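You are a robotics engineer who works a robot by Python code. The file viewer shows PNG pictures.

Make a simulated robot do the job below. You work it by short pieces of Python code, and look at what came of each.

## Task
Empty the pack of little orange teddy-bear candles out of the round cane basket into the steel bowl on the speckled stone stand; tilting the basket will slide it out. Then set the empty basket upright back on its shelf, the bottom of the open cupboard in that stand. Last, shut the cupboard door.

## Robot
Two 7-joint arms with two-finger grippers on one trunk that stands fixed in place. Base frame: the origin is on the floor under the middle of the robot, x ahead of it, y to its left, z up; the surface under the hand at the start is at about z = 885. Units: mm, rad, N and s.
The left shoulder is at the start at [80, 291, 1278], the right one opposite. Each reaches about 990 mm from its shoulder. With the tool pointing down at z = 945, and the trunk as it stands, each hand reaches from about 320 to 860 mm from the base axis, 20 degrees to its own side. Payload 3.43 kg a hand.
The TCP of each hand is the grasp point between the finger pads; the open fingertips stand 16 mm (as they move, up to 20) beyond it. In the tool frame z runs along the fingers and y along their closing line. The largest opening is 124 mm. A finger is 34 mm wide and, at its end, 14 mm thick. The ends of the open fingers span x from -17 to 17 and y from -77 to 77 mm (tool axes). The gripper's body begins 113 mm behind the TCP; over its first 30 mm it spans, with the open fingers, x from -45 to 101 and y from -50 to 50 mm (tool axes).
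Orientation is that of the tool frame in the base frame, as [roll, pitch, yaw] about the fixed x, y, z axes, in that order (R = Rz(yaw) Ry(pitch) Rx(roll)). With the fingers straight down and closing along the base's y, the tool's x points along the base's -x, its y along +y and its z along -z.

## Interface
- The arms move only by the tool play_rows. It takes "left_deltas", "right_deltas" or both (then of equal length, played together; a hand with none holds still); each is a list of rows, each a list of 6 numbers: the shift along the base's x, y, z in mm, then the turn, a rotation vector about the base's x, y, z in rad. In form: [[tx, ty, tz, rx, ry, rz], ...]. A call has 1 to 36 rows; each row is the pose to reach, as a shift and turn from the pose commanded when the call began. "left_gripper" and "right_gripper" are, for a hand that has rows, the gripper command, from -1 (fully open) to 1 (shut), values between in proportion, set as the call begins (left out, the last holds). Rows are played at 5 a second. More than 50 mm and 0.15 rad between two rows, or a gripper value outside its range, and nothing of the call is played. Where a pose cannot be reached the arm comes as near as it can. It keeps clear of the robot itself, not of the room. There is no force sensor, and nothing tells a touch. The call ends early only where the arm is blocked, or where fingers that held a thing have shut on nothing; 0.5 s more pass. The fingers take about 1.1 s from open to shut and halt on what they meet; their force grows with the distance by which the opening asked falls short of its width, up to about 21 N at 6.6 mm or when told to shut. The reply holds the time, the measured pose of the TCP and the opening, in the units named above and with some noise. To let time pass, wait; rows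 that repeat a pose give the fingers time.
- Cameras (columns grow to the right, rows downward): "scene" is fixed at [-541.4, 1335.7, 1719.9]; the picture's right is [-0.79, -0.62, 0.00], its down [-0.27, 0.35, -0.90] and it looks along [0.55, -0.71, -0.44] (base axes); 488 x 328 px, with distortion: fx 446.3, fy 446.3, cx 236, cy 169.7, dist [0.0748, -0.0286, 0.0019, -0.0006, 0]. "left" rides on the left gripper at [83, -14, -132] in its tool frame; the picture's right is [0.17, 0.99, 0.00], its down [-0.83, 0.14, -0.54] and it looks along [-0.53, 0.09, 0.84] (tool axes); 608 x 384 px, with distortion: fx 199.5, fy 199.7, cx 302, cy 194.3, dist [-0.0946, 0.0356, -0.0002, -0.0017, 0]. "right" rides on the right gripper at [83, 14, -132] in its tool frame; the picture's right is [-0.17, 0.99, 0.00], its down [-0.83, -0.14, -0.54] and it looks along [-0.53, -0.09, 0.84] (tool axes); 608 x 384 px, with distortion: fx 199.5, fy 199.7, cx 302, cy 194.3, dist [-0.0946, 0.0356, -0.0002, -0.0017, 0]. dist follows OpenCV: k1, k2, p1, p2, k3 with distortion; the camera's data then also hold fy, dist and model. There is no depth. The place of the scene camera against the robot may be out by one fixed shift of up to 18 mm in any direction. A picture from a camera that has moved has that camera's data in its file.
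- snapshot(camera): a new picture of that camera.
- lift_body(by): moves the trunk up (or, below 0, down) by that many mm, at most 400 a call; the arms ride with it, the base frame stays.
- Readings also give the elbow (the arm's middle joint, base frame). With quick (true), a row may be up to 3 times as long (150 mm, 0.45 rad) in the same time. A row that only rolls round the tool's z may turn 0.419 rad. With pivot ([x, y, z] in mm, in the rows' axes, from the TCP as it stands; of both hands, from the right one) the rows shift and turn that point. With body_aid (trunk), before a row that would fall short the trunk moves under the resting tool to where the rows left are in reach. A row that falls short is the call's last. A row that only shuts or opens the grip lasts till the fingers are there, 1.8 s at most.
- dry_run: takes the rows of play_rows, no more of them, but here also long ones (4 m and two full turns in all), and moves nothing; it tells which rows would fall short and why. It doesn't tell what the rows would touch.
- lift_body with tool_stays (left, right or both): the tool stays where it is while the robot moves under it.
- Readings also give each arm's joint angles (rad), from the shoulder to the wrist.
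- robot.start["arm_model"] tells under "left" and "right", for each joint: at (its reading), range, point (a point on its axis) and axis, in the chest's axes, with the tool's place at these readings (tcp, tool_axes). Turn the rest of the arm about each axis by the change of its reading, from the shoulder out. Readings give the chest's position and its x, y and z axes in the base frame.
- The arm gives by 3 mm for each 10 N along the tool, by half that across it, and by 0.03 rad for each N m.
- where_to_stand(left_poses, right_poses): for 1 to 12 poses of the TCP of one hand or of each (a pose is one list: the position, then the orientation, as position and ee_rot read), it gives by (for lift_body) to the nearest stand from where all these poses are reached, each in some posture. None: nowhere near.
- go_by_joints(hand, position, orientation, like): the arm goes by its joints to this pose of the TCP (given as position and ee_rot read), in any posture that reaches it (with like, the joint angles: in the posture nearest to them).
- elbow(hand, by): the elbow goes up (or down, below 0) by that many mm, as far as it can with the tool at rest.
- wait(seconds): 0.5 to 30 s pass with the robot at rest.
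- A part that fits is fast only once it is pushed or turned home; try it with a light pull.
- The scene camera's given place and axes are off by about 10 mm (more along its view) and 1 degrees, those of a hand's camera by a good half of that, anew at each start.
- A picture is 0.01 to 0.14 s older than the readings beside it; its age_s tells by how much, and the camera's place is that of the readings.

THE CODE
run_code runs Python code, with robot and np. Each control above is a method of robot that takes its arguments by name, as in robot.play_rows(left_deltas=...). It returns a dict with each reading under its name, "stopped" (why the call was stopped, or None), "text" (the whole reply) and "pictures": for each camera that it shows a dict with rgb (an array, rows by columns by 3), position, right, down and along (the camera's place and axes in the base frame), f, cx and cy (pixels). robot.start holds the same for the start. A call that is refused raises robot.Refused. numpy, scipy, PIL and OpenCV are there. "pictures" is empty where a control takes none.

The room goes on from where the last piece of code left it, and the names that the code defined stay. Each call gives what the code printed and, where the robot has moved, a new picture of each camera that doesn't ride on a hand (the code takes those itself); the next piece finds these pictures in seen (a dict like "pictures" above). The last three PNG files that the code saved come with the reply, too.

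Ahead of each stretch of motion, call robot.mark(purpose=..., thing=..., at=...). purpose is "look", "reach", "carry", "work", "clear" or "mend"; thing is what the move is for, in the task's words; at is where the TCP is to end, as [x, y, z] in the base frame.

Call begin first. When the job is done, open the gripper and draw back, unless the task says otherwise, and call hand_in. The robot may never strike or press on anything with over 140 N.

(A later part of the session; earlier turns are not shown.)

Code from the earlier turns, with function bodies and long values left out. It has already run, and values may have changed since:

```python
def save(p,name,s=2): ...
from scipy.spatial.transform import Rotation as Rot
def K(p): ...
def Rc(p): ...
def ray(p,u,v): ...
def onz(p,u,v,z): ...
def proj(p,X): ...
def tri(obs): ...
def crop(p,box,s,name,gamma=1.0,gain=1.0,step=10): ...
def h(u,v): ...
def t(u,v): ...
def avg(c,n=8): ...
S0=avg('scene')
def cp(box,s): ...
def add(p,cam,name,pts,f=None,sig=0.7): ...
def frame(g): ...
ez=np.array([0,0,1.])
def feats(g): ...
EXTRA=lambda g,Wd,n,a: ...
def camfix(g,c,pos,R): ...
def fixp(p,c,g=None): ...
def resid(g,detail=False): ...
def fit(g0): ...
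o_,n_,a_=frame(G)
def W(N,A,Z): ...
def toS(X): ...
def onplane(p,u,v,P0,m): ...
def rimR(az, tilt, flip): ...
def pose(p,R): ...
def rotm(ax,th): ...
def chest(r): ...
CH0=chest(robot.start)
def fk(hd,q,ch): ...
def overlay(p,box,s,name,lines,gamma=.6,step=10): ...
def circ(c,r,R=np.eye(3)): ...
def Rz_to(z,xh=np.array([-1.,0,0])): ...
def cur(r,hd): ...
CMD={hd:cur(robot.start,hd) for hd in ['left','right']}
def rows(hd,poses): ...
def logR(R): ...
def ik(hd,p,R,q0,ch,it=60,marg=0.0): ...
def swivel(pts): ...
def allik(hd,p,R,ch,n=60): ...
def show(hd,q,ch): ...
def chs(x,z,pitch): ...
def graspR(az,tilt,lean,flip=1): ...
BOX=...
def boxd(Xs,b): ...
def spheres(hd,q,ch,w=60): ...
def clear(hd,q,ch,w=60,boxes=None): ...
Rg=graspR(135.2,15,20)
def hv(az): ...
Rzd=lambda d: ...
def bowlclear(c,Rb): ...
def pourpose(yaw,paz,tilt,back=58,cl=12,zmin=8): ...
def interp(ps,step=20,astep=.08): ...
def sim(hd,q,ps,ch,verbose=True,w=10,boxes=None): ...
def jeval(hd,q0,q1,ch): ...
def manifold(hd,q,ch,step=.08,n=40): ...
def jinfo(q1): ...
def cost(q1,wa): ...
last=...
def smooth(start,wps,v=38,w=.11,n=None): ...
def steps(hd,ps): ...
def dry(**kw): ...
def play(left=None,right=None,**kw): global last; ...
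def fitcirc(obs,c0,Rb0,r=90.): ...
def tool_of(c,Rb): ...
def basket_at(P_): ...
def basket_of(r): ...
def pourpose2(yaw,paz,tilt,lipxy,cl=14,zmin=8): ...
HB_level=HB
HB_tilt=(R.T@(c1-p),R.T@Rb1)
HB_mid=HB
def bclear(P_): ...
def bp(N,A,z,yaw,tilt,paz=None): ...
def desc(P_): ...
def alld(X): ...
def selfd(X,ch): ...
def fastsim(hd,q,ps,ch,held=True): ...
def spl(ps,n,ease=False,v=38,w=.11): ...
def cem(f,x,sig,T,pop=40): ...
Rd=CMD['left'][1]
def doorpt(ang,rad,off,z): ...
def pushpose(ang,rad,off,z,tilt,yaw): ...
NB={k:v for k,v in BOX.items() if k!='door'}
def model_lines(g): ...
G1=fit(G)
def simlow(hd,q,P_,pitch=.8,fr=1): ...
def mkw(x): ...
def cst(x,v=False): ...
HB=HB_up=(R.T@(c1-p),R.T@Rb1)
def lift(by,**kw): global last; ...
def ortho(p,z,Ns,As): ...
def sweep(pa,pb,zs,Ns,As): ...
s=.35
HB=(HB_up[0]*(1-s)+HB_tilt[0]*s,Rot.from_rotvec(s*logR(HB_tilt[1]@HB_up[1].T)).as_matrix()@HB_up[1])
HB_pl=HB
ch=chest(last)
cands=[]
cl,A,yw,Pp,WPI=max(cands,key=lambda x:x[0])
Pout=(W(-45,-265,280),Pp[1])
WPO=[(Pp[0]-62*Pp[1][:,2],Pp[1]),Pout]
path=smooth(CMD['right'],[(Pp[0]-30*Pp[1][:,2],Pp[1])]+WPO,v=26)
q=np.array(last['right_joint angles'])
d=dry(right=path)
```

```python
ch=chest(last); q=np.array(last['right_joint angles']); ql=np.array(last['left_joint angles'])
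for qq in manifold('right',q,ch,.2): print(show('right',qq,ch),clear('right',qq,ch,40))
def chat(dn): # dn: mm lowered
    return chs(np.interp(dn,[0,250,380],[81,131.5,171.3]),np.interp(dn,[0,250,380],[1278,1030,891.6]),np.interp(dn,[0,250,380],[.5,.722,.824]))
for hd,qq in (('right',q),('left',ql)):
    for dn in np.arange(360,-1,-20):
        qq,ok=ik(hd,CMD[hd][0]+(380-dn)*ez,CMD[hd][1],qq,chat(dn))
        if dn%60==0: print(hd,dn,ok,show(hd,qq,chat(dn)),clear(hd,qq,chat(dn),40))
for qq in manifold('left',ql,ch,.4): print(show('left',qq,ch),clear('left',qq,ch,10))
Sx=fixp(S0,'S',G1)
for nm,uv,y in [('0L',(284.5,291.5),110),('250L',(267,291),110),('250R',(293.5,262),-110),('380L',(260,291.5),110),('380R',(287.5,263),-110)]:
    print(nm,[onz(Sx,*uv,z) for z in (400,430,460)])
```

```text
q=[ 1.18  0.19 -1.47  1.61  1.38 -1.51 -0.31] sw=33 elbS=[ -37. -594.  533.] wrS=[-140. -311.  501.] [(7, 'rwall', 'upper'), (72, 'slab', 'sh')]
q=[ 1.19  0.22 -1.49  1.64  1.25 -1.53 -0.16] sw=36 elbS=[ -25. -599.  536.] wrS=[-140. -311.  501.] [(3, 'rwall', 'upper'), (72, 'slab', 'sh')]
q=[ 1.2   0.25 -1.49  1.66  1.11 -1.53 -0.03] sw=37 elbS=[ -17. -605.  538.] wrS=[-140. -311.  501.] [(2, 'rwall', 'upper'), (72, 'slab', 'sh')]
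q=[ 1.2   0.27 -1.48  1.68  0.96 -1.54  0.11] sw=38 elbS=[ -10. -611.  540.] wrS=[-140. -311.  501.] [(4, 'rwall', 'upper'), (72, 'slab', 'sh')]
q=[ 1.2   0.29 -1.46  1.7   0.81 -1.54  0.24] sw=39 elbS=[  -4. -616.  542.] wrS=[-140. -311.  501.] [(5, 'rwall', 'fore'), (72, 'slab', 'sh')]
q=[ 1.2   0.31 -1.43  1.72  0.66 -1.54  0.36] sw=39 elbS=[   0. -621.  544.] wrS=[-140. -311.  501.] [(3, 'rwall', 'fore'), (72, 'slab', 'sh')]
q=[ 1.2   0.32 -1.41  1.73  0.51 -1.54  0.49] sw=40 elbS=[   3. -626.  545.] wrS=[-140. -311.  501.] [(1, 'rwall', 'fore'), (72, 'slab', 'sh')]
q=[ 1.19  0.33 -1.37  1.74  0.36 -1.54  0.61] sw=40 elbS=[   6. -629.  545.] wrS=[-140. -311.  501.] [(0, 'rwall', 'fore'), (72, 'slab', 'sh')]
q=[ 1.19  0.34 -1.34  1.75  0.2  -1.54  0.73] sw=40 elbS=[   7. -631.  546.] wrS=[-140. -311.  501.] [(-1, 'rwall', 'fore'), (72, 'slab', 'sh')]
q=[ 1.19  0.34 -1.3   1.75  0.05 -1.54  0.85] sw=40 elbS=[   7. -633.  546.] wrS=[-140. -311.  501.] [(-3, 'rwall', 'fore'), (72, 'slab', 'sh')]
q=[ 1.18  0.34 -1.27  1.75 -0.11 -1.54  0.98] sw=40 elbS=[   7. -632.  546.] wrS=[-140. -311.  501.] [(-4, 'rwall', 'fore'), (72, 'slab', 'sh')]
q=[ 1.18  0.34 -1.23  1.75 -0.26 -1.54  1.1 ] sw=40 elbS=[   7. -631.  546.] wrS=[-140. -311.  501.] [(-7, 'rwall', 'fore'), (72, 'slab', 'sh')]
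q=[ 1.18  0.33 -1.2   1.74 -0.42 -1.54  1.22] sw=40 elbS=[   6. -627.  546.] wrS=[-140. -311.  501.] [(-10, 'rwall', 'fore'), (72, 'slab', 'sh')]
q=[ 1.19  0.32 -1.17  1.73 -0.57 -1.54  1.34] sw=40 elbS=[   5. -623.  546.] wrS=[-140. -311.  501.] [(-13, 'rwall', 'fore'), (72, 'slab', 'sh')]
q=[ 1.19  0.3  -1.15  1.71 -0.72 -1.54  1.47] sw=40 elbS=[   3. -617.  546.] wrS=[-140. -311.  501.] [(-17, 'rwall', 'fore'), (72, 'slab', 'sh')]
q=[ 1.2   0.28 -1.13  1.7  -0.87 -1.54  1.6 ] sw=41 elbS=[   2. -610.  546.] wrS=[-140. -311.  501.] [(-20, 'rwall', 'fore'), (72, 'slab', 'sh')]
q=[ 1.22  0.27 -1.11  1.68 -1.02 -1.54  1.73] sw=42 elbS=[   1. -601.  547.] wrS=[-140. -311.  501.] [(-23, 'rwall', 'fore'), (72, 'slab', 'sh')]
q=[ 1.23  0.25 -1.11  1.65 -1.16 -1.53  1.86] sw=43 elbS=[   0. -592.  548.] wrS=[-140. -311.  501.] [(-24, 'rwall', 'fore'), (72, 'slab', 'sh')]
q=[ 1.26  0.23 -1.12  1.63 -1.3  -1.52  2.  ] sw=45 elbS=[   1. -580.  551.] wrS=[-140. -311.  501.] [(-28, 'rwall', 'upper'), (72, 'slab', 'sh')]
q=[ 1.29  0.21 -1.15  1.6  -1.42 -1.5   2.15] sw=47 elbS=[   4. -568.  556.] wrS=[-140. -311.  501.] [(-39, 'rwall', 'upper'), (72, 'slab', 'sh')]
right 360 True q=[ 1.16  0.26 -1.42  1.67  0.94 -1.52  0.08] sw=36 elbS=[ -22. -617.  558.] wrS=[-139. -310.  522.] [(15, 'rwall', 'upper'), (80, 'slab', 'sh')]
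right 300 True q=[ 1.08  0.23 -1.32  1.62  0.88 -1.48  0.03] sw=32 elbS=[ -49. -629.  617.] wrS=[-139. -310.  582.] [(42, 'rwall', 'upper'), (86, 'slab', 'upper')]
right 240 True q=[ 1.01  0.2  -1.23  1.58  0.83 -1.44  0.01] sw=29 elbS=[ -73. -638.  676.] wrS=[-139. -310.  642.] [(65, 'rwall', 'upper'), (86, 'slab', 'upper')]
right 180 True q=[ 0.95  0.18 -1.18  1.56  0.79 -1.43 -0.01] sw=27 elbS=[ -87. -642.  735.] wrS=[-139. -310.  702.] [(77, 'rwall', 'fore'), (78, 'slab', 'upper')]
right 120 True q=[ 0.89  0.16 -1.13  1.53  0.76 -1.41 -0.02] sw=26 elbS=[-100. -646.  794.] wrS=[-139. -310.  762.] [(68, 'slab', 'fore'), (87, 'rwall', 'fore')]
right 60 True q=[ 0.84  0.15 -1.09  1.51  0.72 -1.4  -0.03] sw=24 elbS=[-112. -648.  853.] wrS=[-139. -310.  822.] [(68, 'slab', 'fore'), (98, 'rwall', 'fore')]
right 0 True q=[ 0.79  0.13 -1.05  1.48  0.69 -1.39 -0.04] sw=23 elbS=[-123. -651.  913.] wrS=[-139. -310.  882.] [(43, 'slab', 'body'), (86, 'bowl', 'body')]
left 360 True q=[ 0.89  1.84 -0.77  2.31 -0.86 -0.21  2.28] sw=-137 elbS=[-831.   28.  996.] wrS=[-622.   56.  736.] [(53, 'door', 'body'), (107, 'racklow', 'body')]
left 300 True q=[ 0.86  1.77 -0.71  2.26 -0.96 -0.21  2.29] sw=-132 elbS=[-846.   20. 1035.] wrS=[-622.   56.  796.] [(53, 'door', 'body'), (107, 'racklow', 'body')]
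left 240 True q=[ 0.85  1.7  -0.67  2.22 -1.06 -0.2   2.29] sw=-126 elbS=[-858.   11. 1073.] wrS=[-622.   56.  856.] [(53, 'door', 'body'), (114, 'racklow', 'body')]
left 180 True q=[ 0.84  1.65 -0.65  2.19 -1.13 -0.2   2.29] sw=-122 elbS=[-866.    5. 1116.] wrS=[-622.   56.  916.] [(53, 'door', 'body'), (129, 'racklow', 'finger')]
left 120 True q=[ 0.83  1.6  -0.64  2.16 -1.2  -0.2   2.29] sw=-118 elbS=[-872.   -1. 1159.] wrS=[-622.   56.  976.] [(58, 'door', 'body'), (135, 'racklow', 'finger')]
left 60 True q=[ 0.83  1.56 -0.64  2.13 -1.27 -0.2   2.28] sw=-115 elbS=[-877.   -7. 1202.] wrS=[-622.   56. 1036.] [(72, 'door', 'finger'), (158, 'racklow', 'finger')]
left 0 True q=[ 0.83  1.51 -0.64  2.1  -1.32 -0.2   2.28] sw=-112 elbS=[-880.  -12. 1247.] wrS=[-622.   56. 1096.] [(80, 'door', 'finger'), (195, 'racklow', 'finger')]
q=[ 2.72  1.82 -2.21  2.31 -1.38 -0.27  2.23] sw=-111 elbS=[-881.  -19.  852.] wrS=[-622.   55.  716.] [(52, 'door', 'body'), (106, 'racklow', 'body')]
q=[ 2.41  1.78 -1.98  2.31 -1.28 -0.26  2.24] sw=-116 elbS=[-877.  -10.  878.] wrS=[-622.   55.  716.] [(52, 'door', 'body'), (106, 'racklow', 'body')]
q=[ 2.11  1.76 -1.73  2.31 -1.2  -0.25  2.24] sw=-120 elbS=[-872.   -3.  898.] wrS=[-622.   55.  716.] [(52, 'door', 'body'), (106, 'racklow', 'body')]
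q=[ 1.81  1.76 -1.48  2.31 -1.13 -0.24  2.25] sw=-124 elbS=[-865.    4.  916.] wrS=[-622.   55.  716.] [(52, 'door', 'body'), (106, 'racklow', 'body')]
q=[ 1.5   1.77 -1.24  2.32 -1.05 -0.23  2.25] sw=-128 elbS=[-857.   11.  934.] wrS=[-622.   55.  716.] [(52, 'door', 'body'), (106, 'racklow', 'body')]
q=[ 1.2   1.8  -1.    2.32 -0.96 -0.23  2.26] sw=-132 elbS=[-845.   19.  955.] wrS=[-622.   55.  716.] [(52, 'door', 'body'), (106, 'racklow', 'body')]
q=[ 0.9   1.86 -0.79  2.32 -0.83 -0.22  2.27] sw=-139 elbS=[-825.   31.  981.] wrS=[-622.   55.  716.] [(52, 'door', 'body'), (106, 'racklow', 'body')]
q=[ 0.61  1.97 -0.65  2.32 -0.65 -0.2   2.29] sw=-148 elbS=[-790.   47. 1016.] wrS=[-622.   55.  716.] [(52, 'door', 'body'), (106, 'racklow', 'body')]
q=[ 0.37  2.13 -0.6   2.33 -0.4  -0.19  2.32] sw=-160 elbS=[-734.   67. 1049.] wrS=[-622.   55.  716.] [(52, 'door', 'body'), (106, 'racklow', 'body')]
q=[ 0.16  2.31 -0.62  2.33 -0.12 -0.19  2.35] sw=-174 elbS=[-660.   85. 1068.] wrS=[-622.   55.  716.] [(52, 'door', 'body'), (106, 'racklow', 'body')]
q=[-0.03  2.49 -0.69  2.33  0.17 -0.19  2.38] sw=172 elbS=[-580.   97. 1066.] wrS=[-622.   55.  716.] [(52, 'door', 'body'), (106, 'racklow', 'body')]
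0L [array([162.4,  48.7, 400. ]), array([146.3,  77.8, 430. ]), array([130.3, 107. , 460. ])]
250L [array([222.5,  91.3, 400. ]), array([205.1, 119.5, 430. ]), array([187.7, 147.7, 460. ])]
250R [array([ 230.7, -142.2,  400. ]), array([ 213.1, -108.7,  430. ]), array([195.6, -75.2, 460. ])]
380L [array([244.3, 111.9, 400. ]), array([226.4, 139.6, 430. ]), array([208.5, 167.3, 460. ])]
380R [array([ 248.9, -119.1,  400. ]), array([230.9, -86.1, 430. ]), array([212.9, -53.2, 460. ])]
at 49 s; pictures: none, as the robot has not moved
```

```python
p0,R0r=CMD['right']
for axaz,deg in [(130,20),(110,20),(150,20)]:
    R1r=rotm(hv(axaz),-np.radians(deg))@R0r; P1=(p0+np.array([-5,25,0.]),R1r)
    print(axaz,deg,toS(o_+100*R1r[:,2]),'cam',P1[0]+R1r@[83,14,-132])
    qq=sim('right',q,interp([CMD['right'],P1],100,.12),ch,w=40)
    for dn in np.arange(360,-1,-20):
        qq,ok=ik('right',P1[0]+(380-dn)*ez,P1[1],qq,chat(dn))
        if dn%120==0: print('     ',dn,ok,show('right',qq,chat(dn)),clear('right',qq,chat(dn),40))
# parking candidates
for qp in ([0.0,0.25,-0.3,1.3,0.1,-0.7,0.],[0.1,0.2,-0.3,1.1,0.1,-0.6,0.],[-0.15,0.3,-0.45,1.5,0.1,-0.8,0.]):
    p,R,pts,_=fk('right',np.array(qp),CH0); H=W(15,-24,0)
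    print(p,R[:,2],pts[3],pts[5],[round(np.linalg.norm((x-H)[:2])) for x in (p,pts[5],pts[4])],clear('right',np.array(qp),CH0,124))
```

```text
130 20 [ 40.9  47.9 -77.6] cam [380.8 -86.6 329.5]
   0 True q=[ 1.17  0.3  -1.5   1.71  0.99 -1.41  0.14] sw=37 elbS=[ -12. -625.  538.] wrS=[-148. -331.  494.] (11, 'rwall', 'upper')
   1 True q=[ 1.14  0.31 -1.53  1.73  1.02 -1.27  0.19] sw=37 elbS=[ -16. -639.  535.] wrS=[-157. -350.  484.] (25, 'rwall', 'upper')
   2 True q=[ 1.11  0.33 -1.56  1.72  1.04 -1.12  0.24] sw=36 elbS=[ -21. -651.  533.] wrS=[-166. -368.  470.] (38, 'rwall', 'fore')
      360 True q=[ 1.1   0.33 -1.54  1.71  1.   -1.12  0.27] sw=36 elbS=[ -24. -655.  555.] wrS=[-167. -368.  490.] [(48, 'rwall', 'fore'), (80, 'slab', 'sh')]
      240 True q=[ 1.01  0.33 -1.43  1.65  0.78 -1.1   0.39] sw=37 elbS=[ -44. -675.  684.] wrS=[-167. -368.  610.] [(70, 'rwall', 'fore'), (92, 'slab', 'upper')]
      120 True q=[ 0.92  0.32 -1.37  1.62  0.65 -1.1   0.46] sw=38 elbS=[ -57. -685.  805.] wrS=[-167. -368.  730.] [(67, 'slab', 'fore'), (80, 'rwall', 'fore')]
      0 True q=[ 0.84  0.31 -1.31  1.59  0.54 -1.09  0.52] sw=39 elbS=[ -71. -694.  926.] wrS=[-167. -368.  850.] [(61, 'slab', 'fore'), (98, 'bowl', 'fore')]
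110 20 [ 50.6  44.6 -73.8] cam [377.8 -78.8 322.1]
   0 True q=[ 1.26  0.29 -1.64  1.69  1.05 -1.46  0.2 ] sw=44 elbS=[   4. -604.  548.] wrS=[-156. -328.  491.] (-8, 'rwall', 'upper')
   1 True q=[ 1.34  0.27 -1.84  1.66  1.2  -1.39  0.28] sw=51 elbS=[  14. -585.  557.] wrS=[-174. -345.  477.] (-30, 'rwall', 'upper')
   2 True q=[ 1.39  0.21 -2.01  1.6   1.38 -1.33  0.3 ] sw=56 elbS=[  11. -562.  561.] wrS=[-190. -360.  461.] (-48, 'rwall', 'upper')
      360 True q=[ 1.36  0.23 -1.98  1.6   1.32 -1.32  0.33] sw=55 elbS=[   8. -571.  582.] wrS=[-190. -360.  481.] [(-39, 'rwall', 'upper'), (57, 'slab', 'upper')]
      240 True q=[ 1.22  0.27 -1.79  1.57  1.02 -1.25  0.46] sw=52 elbS=[ -15. -614.  705.] wrS=[-190. -360.  601.] [(10, 'rwall', 'upper'), (40, 'slab', 'upper')]
      120 True q=[ 1.11  0.28 -1.7   1.55  0.87 -1.22  0.52] sw=51 elbS=[ -30. -634.  825.] wrS=[-190. -360.  721.] [(18, 'slab', 'upper'), (34, 'rwall', 'upper')]
      0 True q=[ 1.    0.28 -1.61  1.52  0.75 -1.2   0.56] sw=50 elbS=[ -47. -650.  945.] wrS=[-190. -360.  841.] [(42, 'slab', 'fore'), (78, 'bowl', 'fore')]
150 20 [ 30.5  47.9 -82.3] cam [386.3 -93.8 341.1]
   0 True q=[ 1.09  0.29 -1.36  1.73  0.93 -1.38  0.08] sw=31 elbS=[ -32. -642.  529.] wrS=[-139. -330.  498.] (21, 'rwall', 'upper')
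   1 True q=[ 0.97  0.3  -1.23  1.77  0.82 -1.22  0.11] sw=24 elbS=[ -58. -675.  520.] wrS=[-140. -350.  491.] (56, 'rwall', 'fore')
   2 True q=[ 0.87  0.32 -1.14  1.8   0.68 -1.07  0.2 ] sw=20 elbS=[ -75. -702.  518.] wrS=[-141. -368.  482.] (72, 'slab', 'sh')
      360 True q=[ 0.86  0.31 -1.12  1.79  0.65 -1.07  0.22] sw=20 elbS=[ -79. -704.  539.] wrS=[-141. -368.  502.] [(80, 'slab', 'sh'), (93, 'rwall', 'fore')]
      240 True q=[ 0.8   0.28 -1.03  1.71  0.48 -1.05  0.31] sw=22 elbS=[-101. -713.  666.] wrS=[-141. -368.  622.] [(105, 'rwall', 'fore'), (138, 'slab', 'upper')]
      120 True q=[ 0.72  0.26 -0.98  1.67  0.38 -1.05  0.36] sw=23 elbS=[-114. -717.  785.] wrS=[-141. -368.  742.] [(98, 'slab', 'fore'), (109, 'rwall', 'fore')]
      0 True q=[ 0.65  0.24 -0.94  1.63  0.29 -1.05  0.4 ] sw=23 elbS=[-126. -719.  905.] wrS=[-141. -368.  862.] [(61, 'slab', 'body'), (106, 'bowl', 'body')]
[ 163.1 -348.6  412.2] [ 0.1 -0.1 -1. ] [ -72.1 -377.4  935.4] [ 139.8 -320.6  654.6] [697, 702, 755] [(193, 'rwall', 'body'), (241, 'slab', 'wrist')]
[ 174.8 -344.2  376.6] [ 0.1 -0.1 -1. ] [ -38.5 -358.5  918.2] [ 150.1 -316.4  618.9] [685, 692, 738] [(182, 'rwall', 'body'), (256, 'slab', 'fore')]
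[  74.8 -274.3  449.2] [ 0. -0. -1.] [-121.1 -391.8  965.9] [  74.4 -269.5  694.2] [739, 737, 794] [(268, 'rwall', 'body'), (280, 'slab', 'wrist')]
at 49 s; pictures: none, as the robot has not moved
```

```python
R1r=rotm(hv(162),-np.radians(18))@R0r; P1=(p0+np.array([-8,12,0.]),R1r)
path=smooth(CMD['right'],[P1],w=.08)
qq=q;cls=[]
for P_ in path: qq,ok=ik('right',*P_,qq,ch); cls.append(clear('right',qq,ch,124)[0])
print(cls,show('right',qq,ch),'cam',P1[0]+R1r@[83,14,-132])
d=dry(right=path); print(d)
if d=='every row is in reach' and all(b[0]>=a[0] or b[0]>50 for a,b in zip([(4,)]+cls[:-1],cls)):
    robot.mark(purpose='clear',thing='empty basket',at=[175.,-350.,480.])
    play(right=path,right_gripper=-1.0)
    qq=np.array(last['right_joint angles']); cls=[]
    for dn in np.arange(380,-1,-20):
        qq,ok=ik('right',P1[0]+(380-dn)*ez,P1[1],qq,chat(dn)); cls.append(clear('right',qq,chat(dn),124)[0])
    print(cls)
    if min(cls)[0]>40:
        lift(380)
        S15=avg('scene',6); crop(S15,(120,0,440,328),3,'b.png',.5,step=20)
```

```text
[(11, 'rwall', 'upper'), (26, 'rwall', 'fore'), (52, 'rwall', 'fore'), (72, 'slab', 'sh'), (72, 'slab', 'sh'), (72, 'slab', 'sh'), (72, 'slab', 'sh')] q=[ 0.77  0.27 -0.93  1.84  0.54 -1.12  0.11] sw=13 elbS=[-111. -715.  513.] wrS=[-122. -369.  492.] cam [ 388.6 -108.2  351.8]
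every row is in reach
right err [ 0.6  1.1 -0.3] 0.011 q=[ 0.79  0.27 -0.96  1.83  0.56 -1.14  0.13] sw=14 elbS=[-104. -712.  513.] wrS=[-123. -366.  493.]
None
clock: 50.4
left_position: [350.5, 539.5, 470.4]
left_ee_rot: [-3.141, -0.001, -2.968]
left_width: 0.0
left_joint angles: [0.897, 1.862, -0.792, 2.32, -0.833, -0.216, 2.274]
left_elbow: [186.5, 667.0, 980.0]
right_position: [525.8, -80.5, 279.7]
right_ee_rot: [-3.101, 0.522, -2.821]
right_width: 123.9
right_joint angles: [0.789, 0.272, -0.956, 1.831, 0.562, -1.136, 0.127]
right_elbow: [177.2, -371.4, 513.7]
right joints allow a turn about the tool's z of: [1.047, -5.934]
trunk travel left (down, up): [-54.0, 537.0]
chest position: [157.7, -0.2, 906.2]
chest axes: [[0.6795, 0.0, -0.7337], [0.0, 1.0, 0.0], [0.7337, 0.0, 0.6795]]
[(72, 'slab', 'sh'), (80, 'slab', 'sh'), (90, 'slab', 'sh'), (102, 'slab', 'sh'), (108, 'rwall', 'fore'), (110, 'rwall', 'fore'), (112, 'rwall', 'fore'), (113, 'rwall', 'fore'), (113, 'rwall', 'fore'), (114, 'rwall', 'fore'), (115, 'rwall', 'fore'), (116, 'rwall', 'fore'), (108, 'slab', 'wrist'), (96, 'slab', 'wrist'), (85, 'slab', 'wrist'), (77, 'slab', 'wrist'), (72, 'slab', 'wrist'), (70, 'slab', 'wrist'), (61, 'slab', 'body'), (47, 'slab', 'body')]
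None
clock: 55.4
left_position: [349.9, 539.4, 849.2]
left_ee_rot: [-3.139, 0.002, -2.968]
left_width: 0.0
left_joint angles: [0.611, 1.482, -0.4, 2.093, -1.36, -0.216, 2.264]
left_elbow: [114.8, 671.9, 1234.0]
right_position: [525.0, -82.5, 659.3]
right_ee_rot: [-3.105, 0.525, -2.819]
right_width: 123.9
right_joint angles: [0.503, 0.073, -0.628, 1.635, 0.291, -1.086, 0.038]
right_elbow: [105.3, -299.5, 895.4]
trunk travel left (down, up): [-434.0, 157.0]
chest position: [62.8, 0.5, 1287.3]
chest axes: [[0.8773, 0.0, -0.4799], [0.0, 1.0, 0.0], [0.4799, 0.0, 0.8773]]
q=[ 0.61  1.48 -0.4   2.09 -1.36 -0.22  2.26] sw=-109 elbS=[-882.  -15. 1235.] wrS=[-623.   56. 1094.] [(94, 'door', 'finger'), (202, 'racklow', 'finger')]
q=[ 0.5   0.07 -0.63  1.64  0.29 -1.09  0.04] sw=5 elbS=[-202. -711.  893.] wrS=[-122. -367.  870.] [(48, 'slab', 'body'), (90, 'bowl', 'wrist')]
shoulder [  80.3 -290.5 1277.7]
at 55 s; pictures: scene, b.png
```

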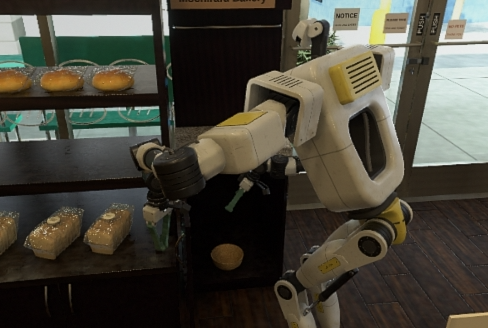

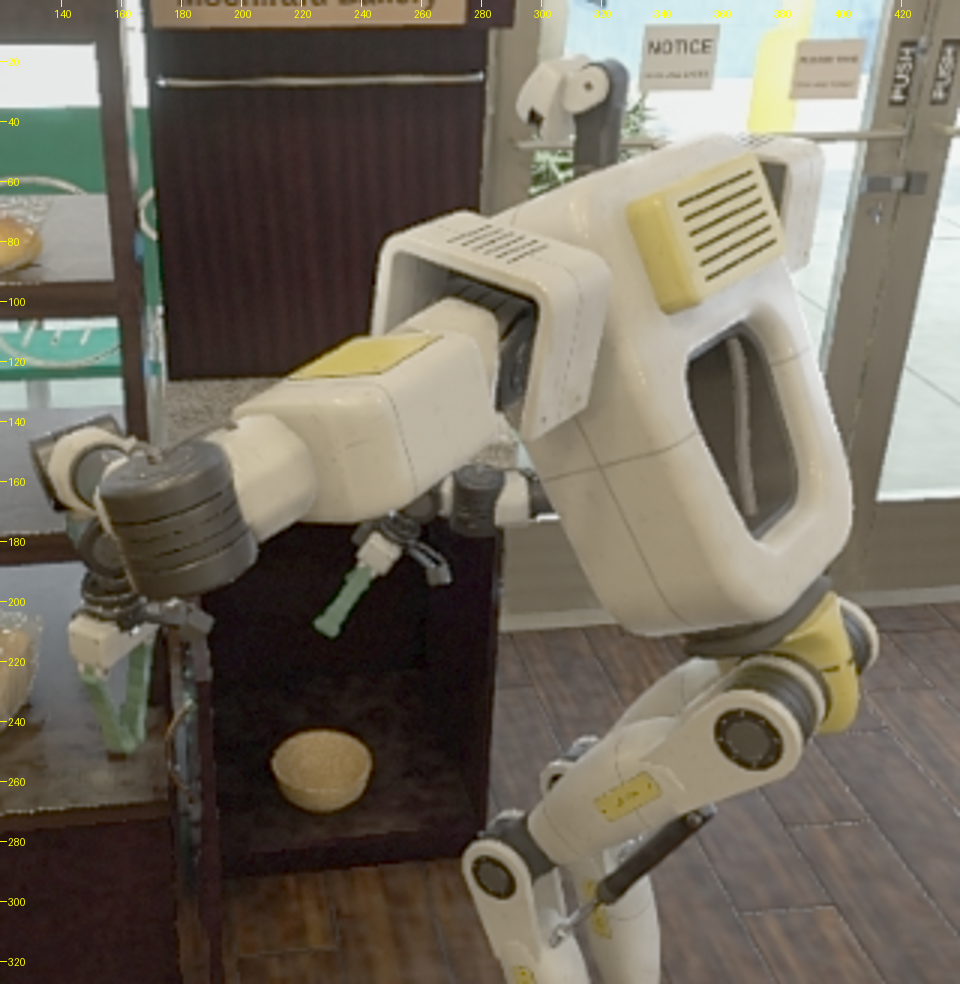

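```python
ch=chest(last); q=np.array(last['right_joint angles']); ql=np.array(last['left_joint angles'])
HN,HA=13.5,-6.
Rpk=fk('right',np.array([0.0,0.25,-0.3,1.45,0.1,-0.8,0.]),CH0)[1]
Rm=Rot.from_rotvec(.5*logR(Rpk@CMD['right'][1].T)).as_matrix()@CMD['right'][1]
PR,_=spl([CMD['right'],(np.array([320,-215,590.]),Rm),(np.array([180,-370,490.]),Rpk)],17,True)
qq=q;cls=[]
for P_ in PR: qq,ok=ik('right',*P_,qq,ch); cls.append(clear('right',qq,ch,124)[0][0])
print(steps('right',PR),cls,show('right',qq,ch))
RAD=385
def dp(a,off,z=780): s=(88-a)/88; return pushpose(a,RAD,off,z,18+17*s,5-55*s)
PLf,_=spl([CMD['left'],(W(-490,56,808),rotm(np.cross(ez,a_),np.radians(10))@Rzd(7)@Rd),dp(88,52)],17,True)
qq=ql;cls=[]
for P_ in PLf: qq,ok=ik('left',*P_,qq,ch); cls.append(clear('left',qq,ch,0)[0])
print(steps('left',PLf),cls,show('left',qq,ch))
ARC=[dp(a,22) for a in (88,75,60,45,30,15,0)]
_=sim('left',qq,ARC,ch,w=0,boxes=NB)
print(dry(right=PR,left=PLf)); print(dry(right=PR+[PR[-1]]*7,left=PLf+ARC))
```

```text
(17, np.float64(33.7), np.float64(0.031)) [49, 55, 65, 75, 85, 78, 65, 60, 63, 70, 85, 105, 127, 152, 171, 181, 185] q=[-0.11  0.46 -0.34  1.64 -0.01 -0.83  0.24] sw=72 elbS=[-240. -961.  973.] wrS=[-141. -718.  732.]
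(17, np.float64(17.9), np.float64(0.024)) [(95, 'door', 'finger'), (86, 'door', 'finger'), (73, 'door', 'finger'), (61, 'door', 'finger'), (51, 'door', 'finger'), (44, 'door', 'finger'), (41, 'door', 'finger'), (40, 'door', 'finger'), (39, 'door', 'finger'), (36, 'door', 'finger'), (34, 'door', 'finger'), (30, 'door', 'finger'), (27, 'door', 'finger'), (23, 'door', 'finger'), (19, 'door', 'finger'), (16, 'door', 'finger'), (15, 'door', 'finger')] q=[ 1.56  0.8  -1.3   1.41 -1.47 -0.02  2.2 ] sw=-98 elbS=[-635.   52. 1144.] wrS=[-376.  108. 1013.]
   0 True q=[ 1.53  0.81 -1.29  1.52 -1.46 -0.04  2.3 ] sw=-96 elbS=[-642.   49. 1138.] wrS=[-375.   78. 1013.] (59, 'rack', 'body')
   1 True q=[ 1.43  0.85 -1.26  1.81 -1.35 -0.1   2.35] sw=-93 elbS=[-667.   41. 1120.] wrS=[-386.   -1. 1009.] (61, 'rack', 'body')
   2 True q=[ 1.34  0.79 -1.28  2.02 -1.23 -0.27  2.37] sw=-86 elbS=[-655.   26. 1090.] wrS=[-380.  -95. 1005.] (85, 'rack', 'wrist')
   3 True q=[ 1.3   0.62 -1.33  2.08 -1.15 -0.51  2.31] sw=-76 elbS=[-604.    1. 1052.] wrS=[-351. -186. 1000.] (94, 'rack', 'fore')
   4 True q=[ 1.29  0.38 -1.4   2.   -1.07 -0.75  2.18] sw=-68 elbS=[-529.  -41. 1023.] wrS=[-302. -269.  994.] (120, 'rack', 'fore')
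   5 True q=[ 1.34  0.14 -1.49  1.79 -0.94 -0.91  1.95] sw=-65 elbS=[-450.  -91. 1022.] wrS=[-233. -338.  988.] (102, 'slab', 'finger')
   6 True q=[ 1.44 -0.1  -1.61  1.47 -0.78 -0.95  1.73] sw=-71 elbS=[-370. -145. 1054.] wrS=[-149. -391.  981.] (21, 'slab', 'finger')
every row is in reach
every row is in reach
at 55 s; pictures: scene
```

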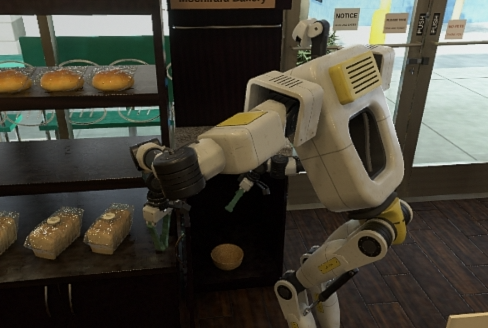

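```python
robot.mark(purpose='reach',thing='cupboard door',at=[float(v) for v in PLf[-1][0]])
play(right=PR,left=PLf)
S16=avg('scene',6); L16=avg('left',6); R16=avg('right',6)
H=W(HN,HA,0); sw=[(np.array([doorpt(a,528,0,z)[0] for a in range(0,89,2)]),'magenta') for z in (112,460)]
overlay(fixp(S16,'S',G1),(120,0,440,328),3,'a.png',[],.5,step=20)
overlay(fixp(L16,'L',G1),(0,0,608,384),2,'b.png',model_lines(G1)+sw,.5,step=20)
overlay(fixp(R16,'R',G1),(0,0,608,384),2,'c.png',model_lines(G1)+sw,.5,step=20)
```

```text
left err [ 0.3 -1.1  2.2] 0.004 q=[ 1.79  0.82 -1.71  1.47 -1.25  0.16  2.29] sw=-113 elbS=[-626.   67. 1196.] wrS=[-375.  108. 1016.]
right err [1.2 0.5 0.4] 0.005 q=[-0.11  0.45 -0.33  1.64 -0.01 -0.83  0.24] sw=72 elbS=[-241. -961.  974.] wrS=[-140. -718.  733.]
None
clock: 59.4
left_position: [510.1, 347.6, 782.2]
left_ee_rot: [-2.924, -0.231, -3.083]
left_width: 0.0
left_joint angles: [1.794, 0.822, -1.707, 1.471, -1.248, 0.159, 2.29]
left_elbow: [353.9, 550.9, 1194.6]
right_position: [181.2, -369.5, 490.4]
right_ee_rot: [-3.017, 0.108, -2.827]
right_width: 123.9
right_joint angles: [-0.11, 0.452, -0.333, 1.639, -0.007, -0.831, 0.237]
right_elbow: [-92.9, -449.6, 976.1]
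left joints allow a turn about the tool's z of: [5.585, -0.698]
right joints allow a turn about the tool's z of: [1.571, -4.887]
trunk travel left (down, up): [-434.0, 157.0]
chest position: [63.4, -0.1, 1287.7]
chest axes: [[0.8769, -0.0001, -0.4808], [0.0001, 1.0, 0.0], [0.4808, 0.0, 0.8769]]
at 59 s; pictures: scene, a.png, b.png, c.png
```

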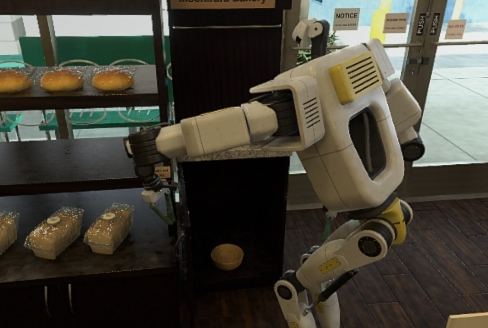

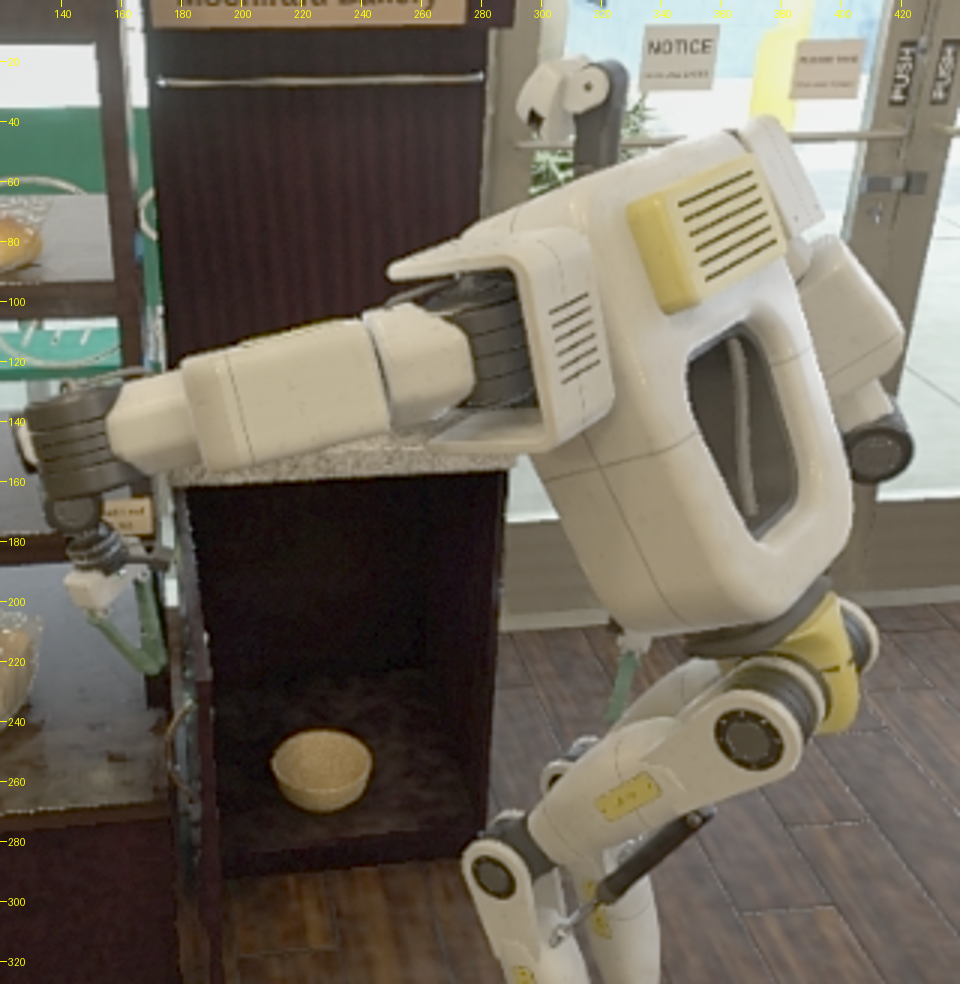

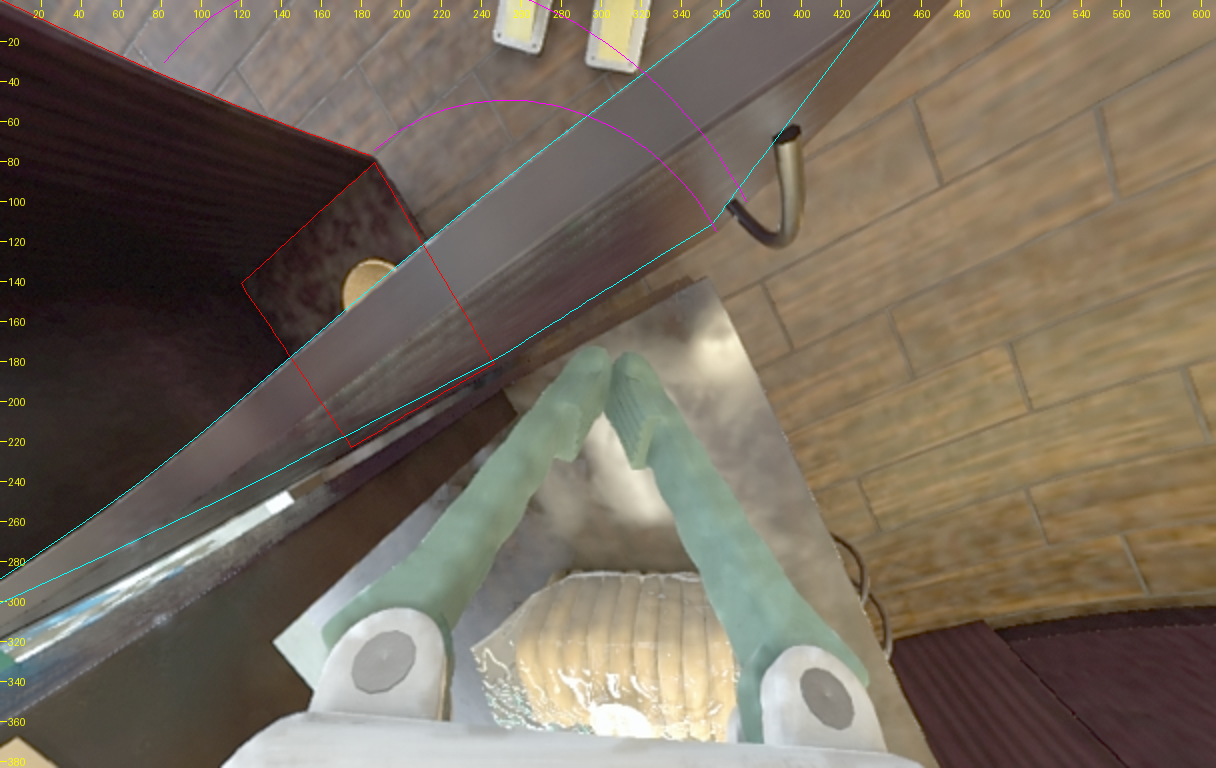

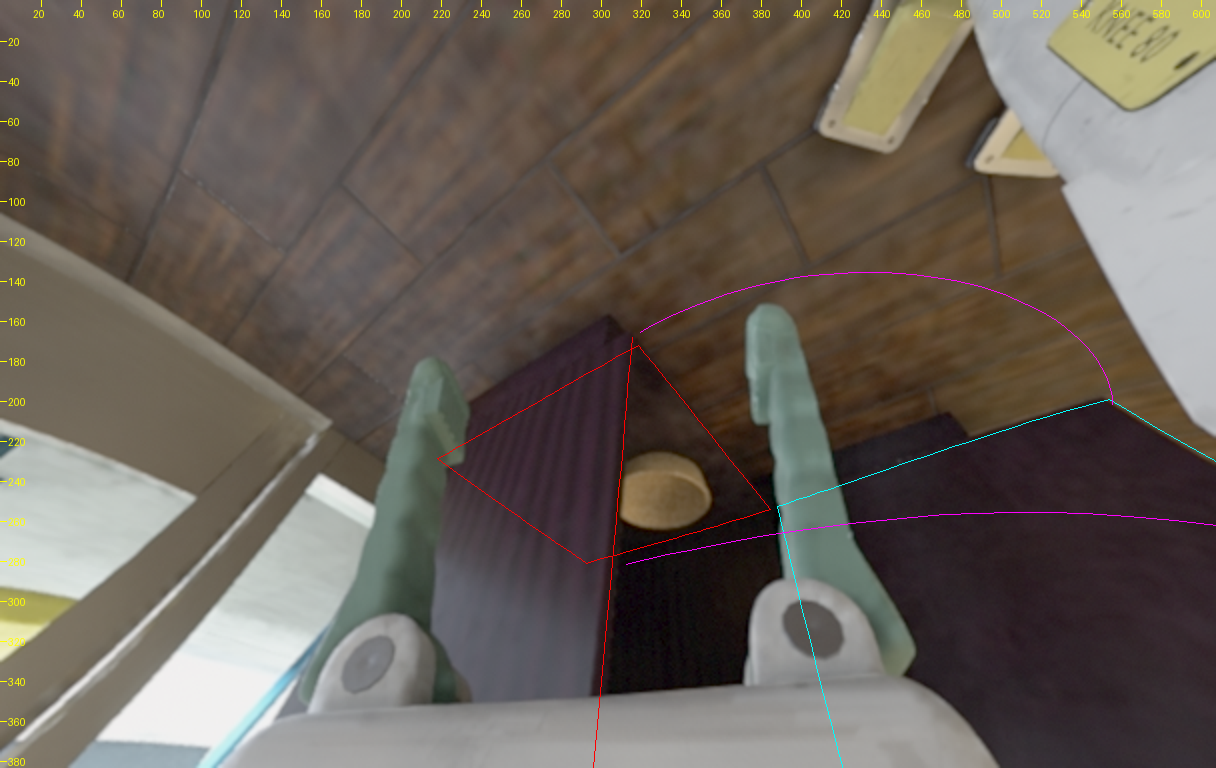

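```python
ql=np.array(last['left_joint angles']); ch=chest(last)
vel=np.r_[1.3,1.8,2.4,[3.2]*22,2.6,2.0,1.5,1.0,.6]; vel*=84.5/vel.sum(); angs=88-np.cumsum(vel)
path=[dp(88,47),dp(88,39),dp(88,30),dp(88,22)]+[dp(a,22) for a in angs]
qq=ql;cls=[]
for P_ in path: qq,ok=ik('left',*P_,qq,ch); cls.append(clear('left',qq,ch,0,NB)[0])
print(steps('left',path),min(cls),cls[-6:],show('left',qq,ch)); d=dry(left=path+[dp(0,18)]); print(d)
if d=='every row is in reach' and min(cls)[0]>35:
    robot.mark(purpose='work',thing='cupboard door',at=[float(v) for v in dp(0,22)[0]])
    play(left=path)
    S17=avg('scene',6); L17=avg('left',6); R17=avg('right',6)
    crop(S17,(140,60,340,328),4,'a.png',.5,step=20)
    overlay(fixp(L17,'L',G1),(0,0,608,384),2,'b.png',model_lines(G1)[:3],.5,step=20)
    overlay(fixp(R17,'R',G1),(240,120,440,384),4,'c.png',model_lines(G1)[1:2],.45,step=20)
```

```text
(34, np.float64(21.8), np.float64(0.055)) (39, 'slab', 'finger') [(81, 'slab', 'finger'), (68, 'slab', 'finger'), (58, 'slab', 'finger'), (48, 'slab', 'finger'), (43, 'slab', 'finger'), (39, 'slab', 'finger')] q=[ 1.6  -0.09 -1.79  1.57 -0.78 -0.84  2.02] sw=-86 elbS=[-352. -121. 1099.] wrS=[-170. -380.  982.]
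every row is in reach
left err [1.  0.6 0.5] 0.011 q=[ 1.61 -0.09 -1.79  1.56 -0.8  -0.83  2.04] sw=-86 elbS=[-351. -122. 1102.] wrS=[-168. -380.  984.]
None
clock: 66.4
left_position: [456.2, -190.2, 780.5]
left_ee_rot: [-3.134, 0.591, 2.317]
left_width: 0.0
left_joint angles: [1.606, -0.094, -1.791, 1.562, -0.801, -0.831, 2.04]
left_elbow: [415.9, 223.6, 1101.9]
right_position: [181.3, -369.4, 490.6]
right_ee_rot: [-3.017, 0.108, -2.827]
right_width: 123.9
right_joint angles: [-0.11, 0.452, -0.335, 1.639, -0.005, -0.833, 0.237]
right_elbow: [-92.9, -449.6, 976.1]
left joints allow a turn about the tool's z of: [1.047, -2.094]
trunk travel left (down, up): [-434.0, 157.0]
chest position: [63.2, -0.4, 1288.2]
chest axes: [[0.8771, 0.0001, -0.4802], [0.0, 1.0, 0.0003], [0.4802, -0.0002, 0.8771]]
at 67 s; pictures: scene, a.png, b.png, c.png
```

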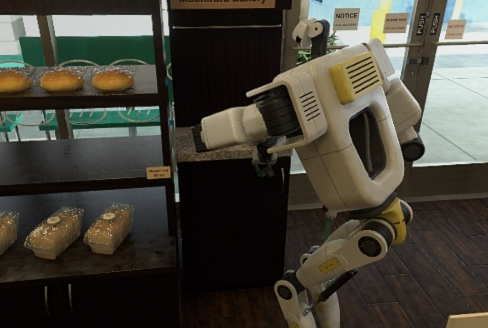

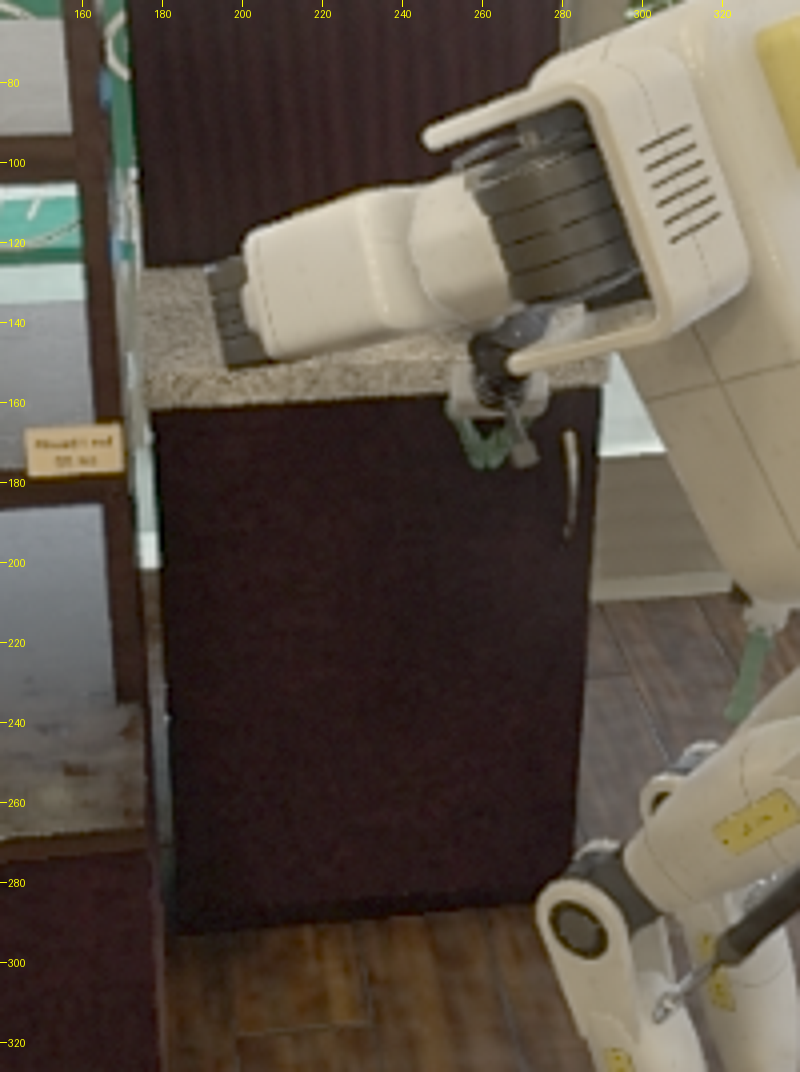

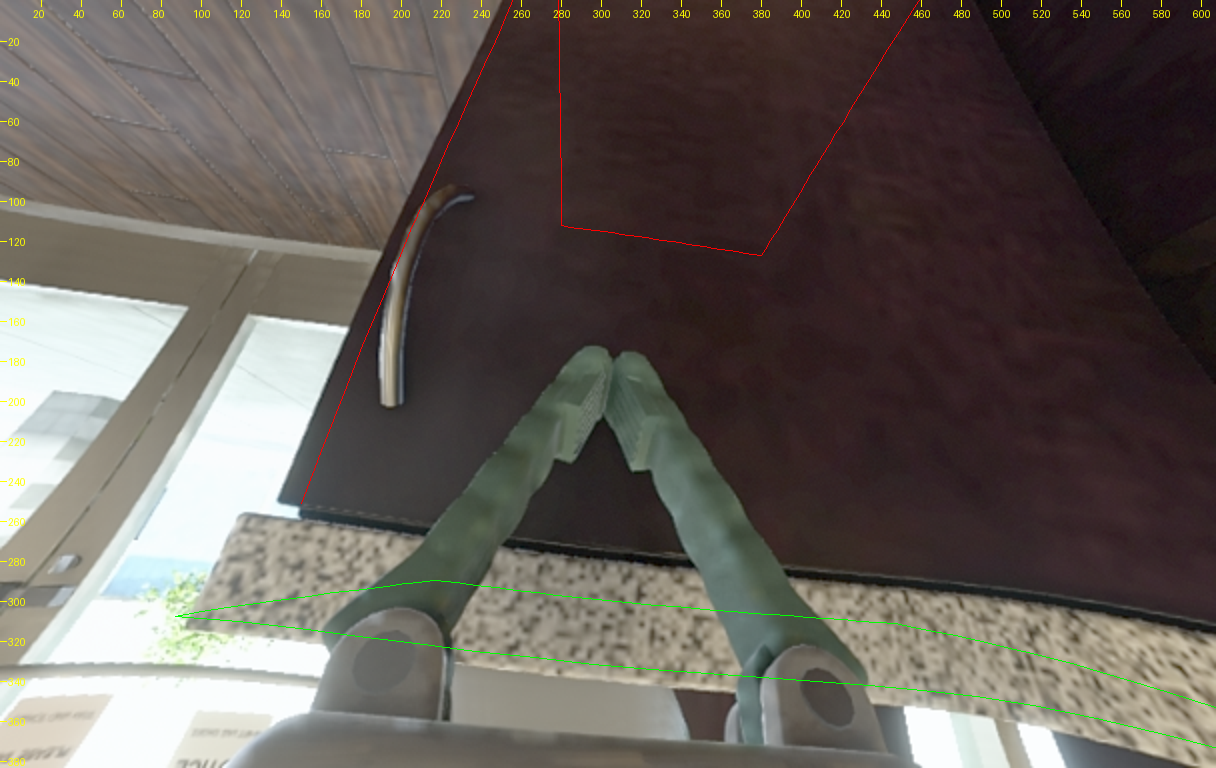

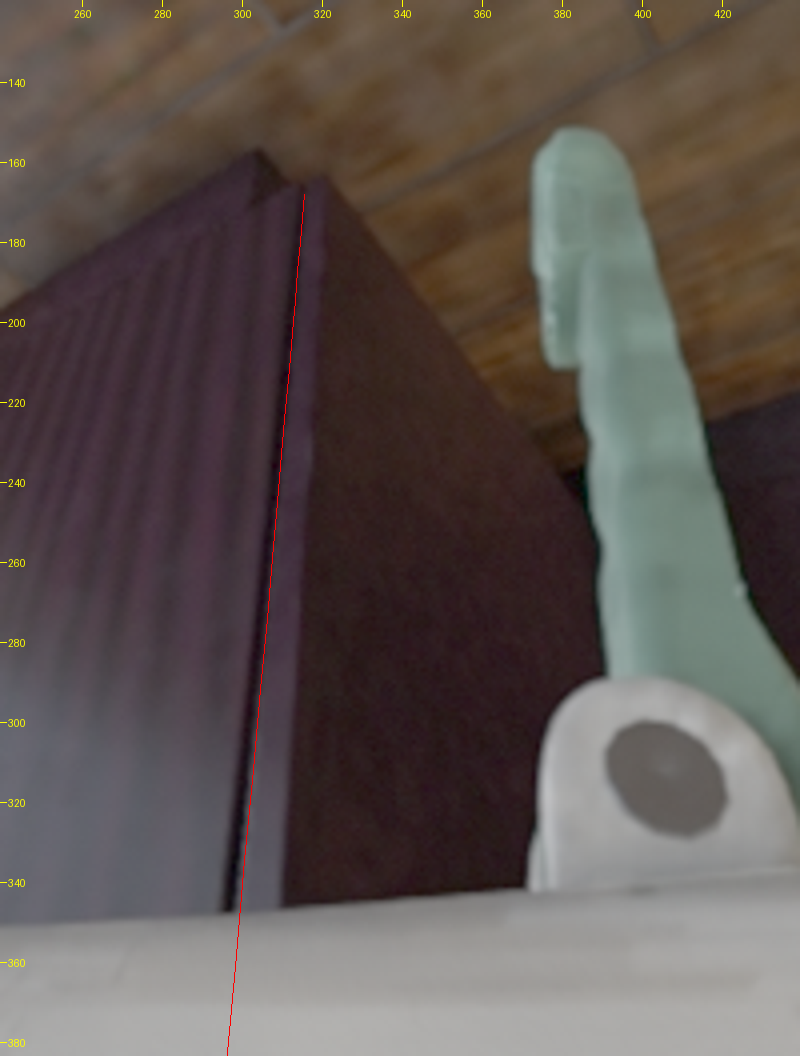

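```python
R17=avg('right',16); Fr=fixp(R17,'R',G1); Fl=fixp(L17,'L',G1)
crop(R17,(275,270,335,350),14,'a.png',.5,step=5)
def prof_(p,v): return np.round(p['rgb'][v-1:v+2,288:318].mean((0,2))).astype(int)
for v in (320,340): print(v,prof_(R17,v))
print('before',prof_(R16,340))
f=cp((240,120),4)
for nm,q_ in dict(carc=(222,900),din=(236,900),dout=(280,900),dout_b=(326,176),din_b=(307,183)).items(): print(nm,toS(onplane(Fr,*f(*q_),W(0,-532,0),a_)))
# door's outer free edge from both hand cameras
def plane2(p,a,b):
    o,d1=ray(p,*a);_,d2=ray(p,*b);m=np.cross(d1,d2);return m,m@o
m1,c1=plane2(Fr,f(280,900),f(326,176)); m2,c2=plane2(Fl,h(278,501),h(503,0))
for z in (400,600,800): print(toS(np.linalg.solve(np.array([m1,m2,ez]),[c1,c2,z])))
for uv in [(278,501),(510,538),(790,566),(1200,618)]: print('top edge',toS(onz(Fl,*h(*uv),835)))
for q_ in [(326,176),(450,322),(580,500)]: print('bottom edge',toS(onz(Fr,*f(*q_),103)))
print(toS(cur(last,'left')[0]))
```

```text
320 [27 26 26 25 25 25 25 25 23 17  7  2  1  9 22 25 24 23 24 23 23 23 20 13
  5  3  4  3  3  3]
340 [30 30 29 29 29 29 27 16  5  1  1 12 28 30 28 28 28 28 28 28 27 21 10  4
  3  3  3  3  4  4]
before [30 29 29 29 29 29 27 18  9  5  4  4  4  4  4  3  1  1  1  1  1  1  1  1
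  1  1  1  1  1  1]
carc [  38.4 -532.   544.5]
din [  32.2 -532.   544.8]
dout [  13.6 -532.   545.8]
dout_b [  10.5 -532.   101.3]
din_b [  28.  -532.    95.2]
[  13.4 -530.9  400. ]
[  14. -532.  600.]
[  14.5 -533.1  800. ]
top edge [  42.  -552.9  835. ]
top edge [ 109.4 -438.5  835. ]
top edge [  99.6 -247.6  835. ]
top edge [115.5  61.5 835. ]
bottom edge [   9.9 -532.8  103. ]
bottom edge [   3.7 -358.8  103. ]
bottom edge [  9.  -73.7 103. ]
[ -31.6 -387.8  780.5]
at 67 s; pictures: a.png
```

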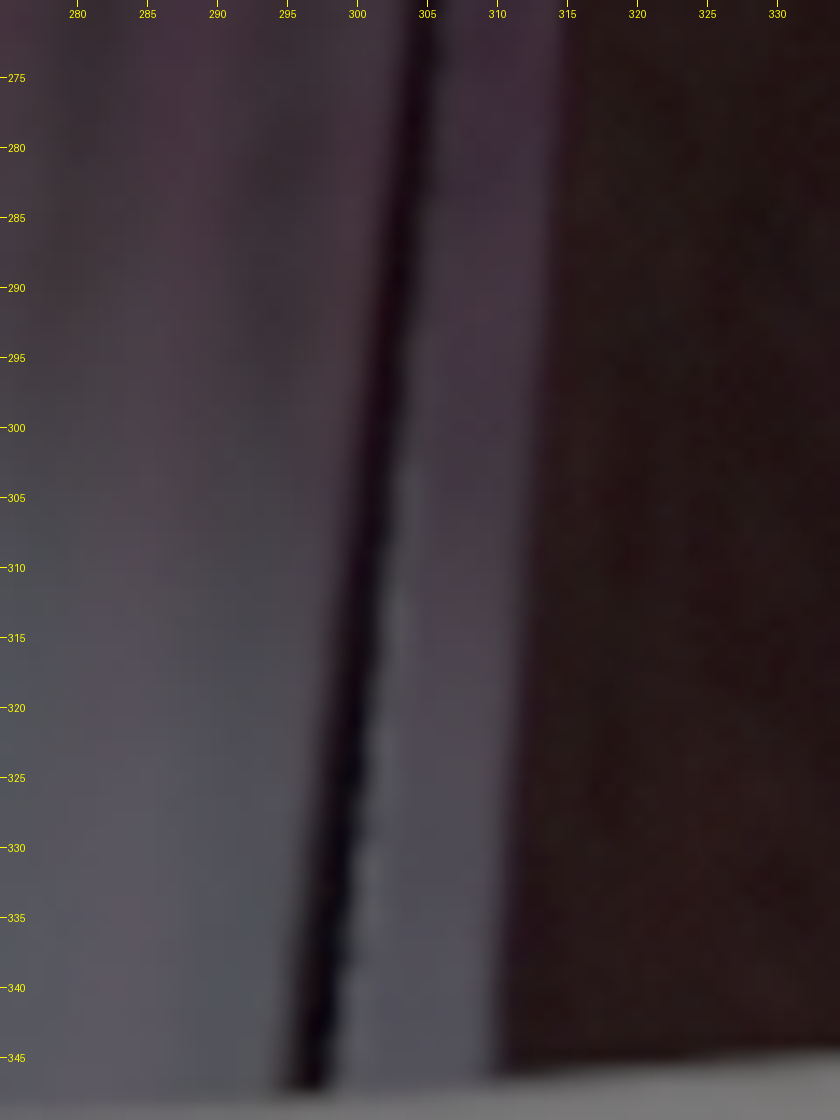

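```python
path=[dp(a,22) for a in (2.9,2.1,1.3,.7,.2)]+[dp(0,21),dp(0,19.5)]
robot.mark(purpose='work',thing='cupboard door',at=[float(v) for v in path[-1][0]])
play(left=path)
print(toS(cur(last,'left')[0]),toS(path[-1][0]))
R18=avg('right',16); L18=avg('left',6)
for v in (320,340): print(v,prof_(R17,v)); print(v,prof_(R18,v))
crop(R18,(275,270,335,350),10,'a.png',.5,step=5); crop(L18,(100,60,500,384),3,'b.png',.5,step=20)
```

```text
left err [-2.1  2.3  1.8] 0.009 q=[ 1.62 -0.16 -1.8   1.47 -0.8  -0.83  1.99] sw=-87 elbS=[-337. -140. 1107.] wrS=[-149. -391.  984.]
None
clock: 68.1
left_position: [470.0, -208.2, 781.8]
left_ee_rot: [3.076, 0.6, 2.25]
left_width: 0.0
left_joint angles: [1.616, -0.157, -1.799, 1.473, -0.798, -0.827, 1.986]
left_elbow: [416.3, 200.1, 1105.6]
right_position: [181.1, -369.1, 490.9]
right_ee_rot: [-3.017, 0.108, -2.827]
right_width: 123.9
right_joint angles: [-0.11, 0.452, -0.333, 1.639, -0.005, -0.833, 0.237]
right_elbow: [-92.9, -449.6, 976.1]
left joints allow a turn about the tool's z of: [0.698, -1.92]
trunk travel left (down, up): [-434.0, 157.0]
chest position: [62.3, 1.0, 1288.2]
chest axes: [[0.8774, -0.0002, -0.4798], [0.0, 1.0, -0.0004], [0.4798, 0.0004, 0.8774]]
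[  -9.2 -390.9  781.8] [  -6. -391.  780.]
320 [27 26 26 25 25 25 25 25 23 17  7  2  1  9 22 25 24 23 24 23 23 23 20 13
  5  3  4  3  3  3]
320 [27 27 26 26 25 26 26 25 23 15  7  5 18 28 26 24 24 25 25 25 24 20 12  5
  4  4  4  3  3  3]
340 [30 30 29 29 29 29 27 16  5  1  1 12 28 30 28 28 28 28 28 28 27 21 10  4
  3  3  3  3  4  4]
340 [30 30 30 30 30 29 26 15  5  5 16 27 29 29 29 29 29 29 29 25 15  6  3  3
  3  3  3  4  3  4]
at 68 s; pictures: scene, a.png, b.png
```

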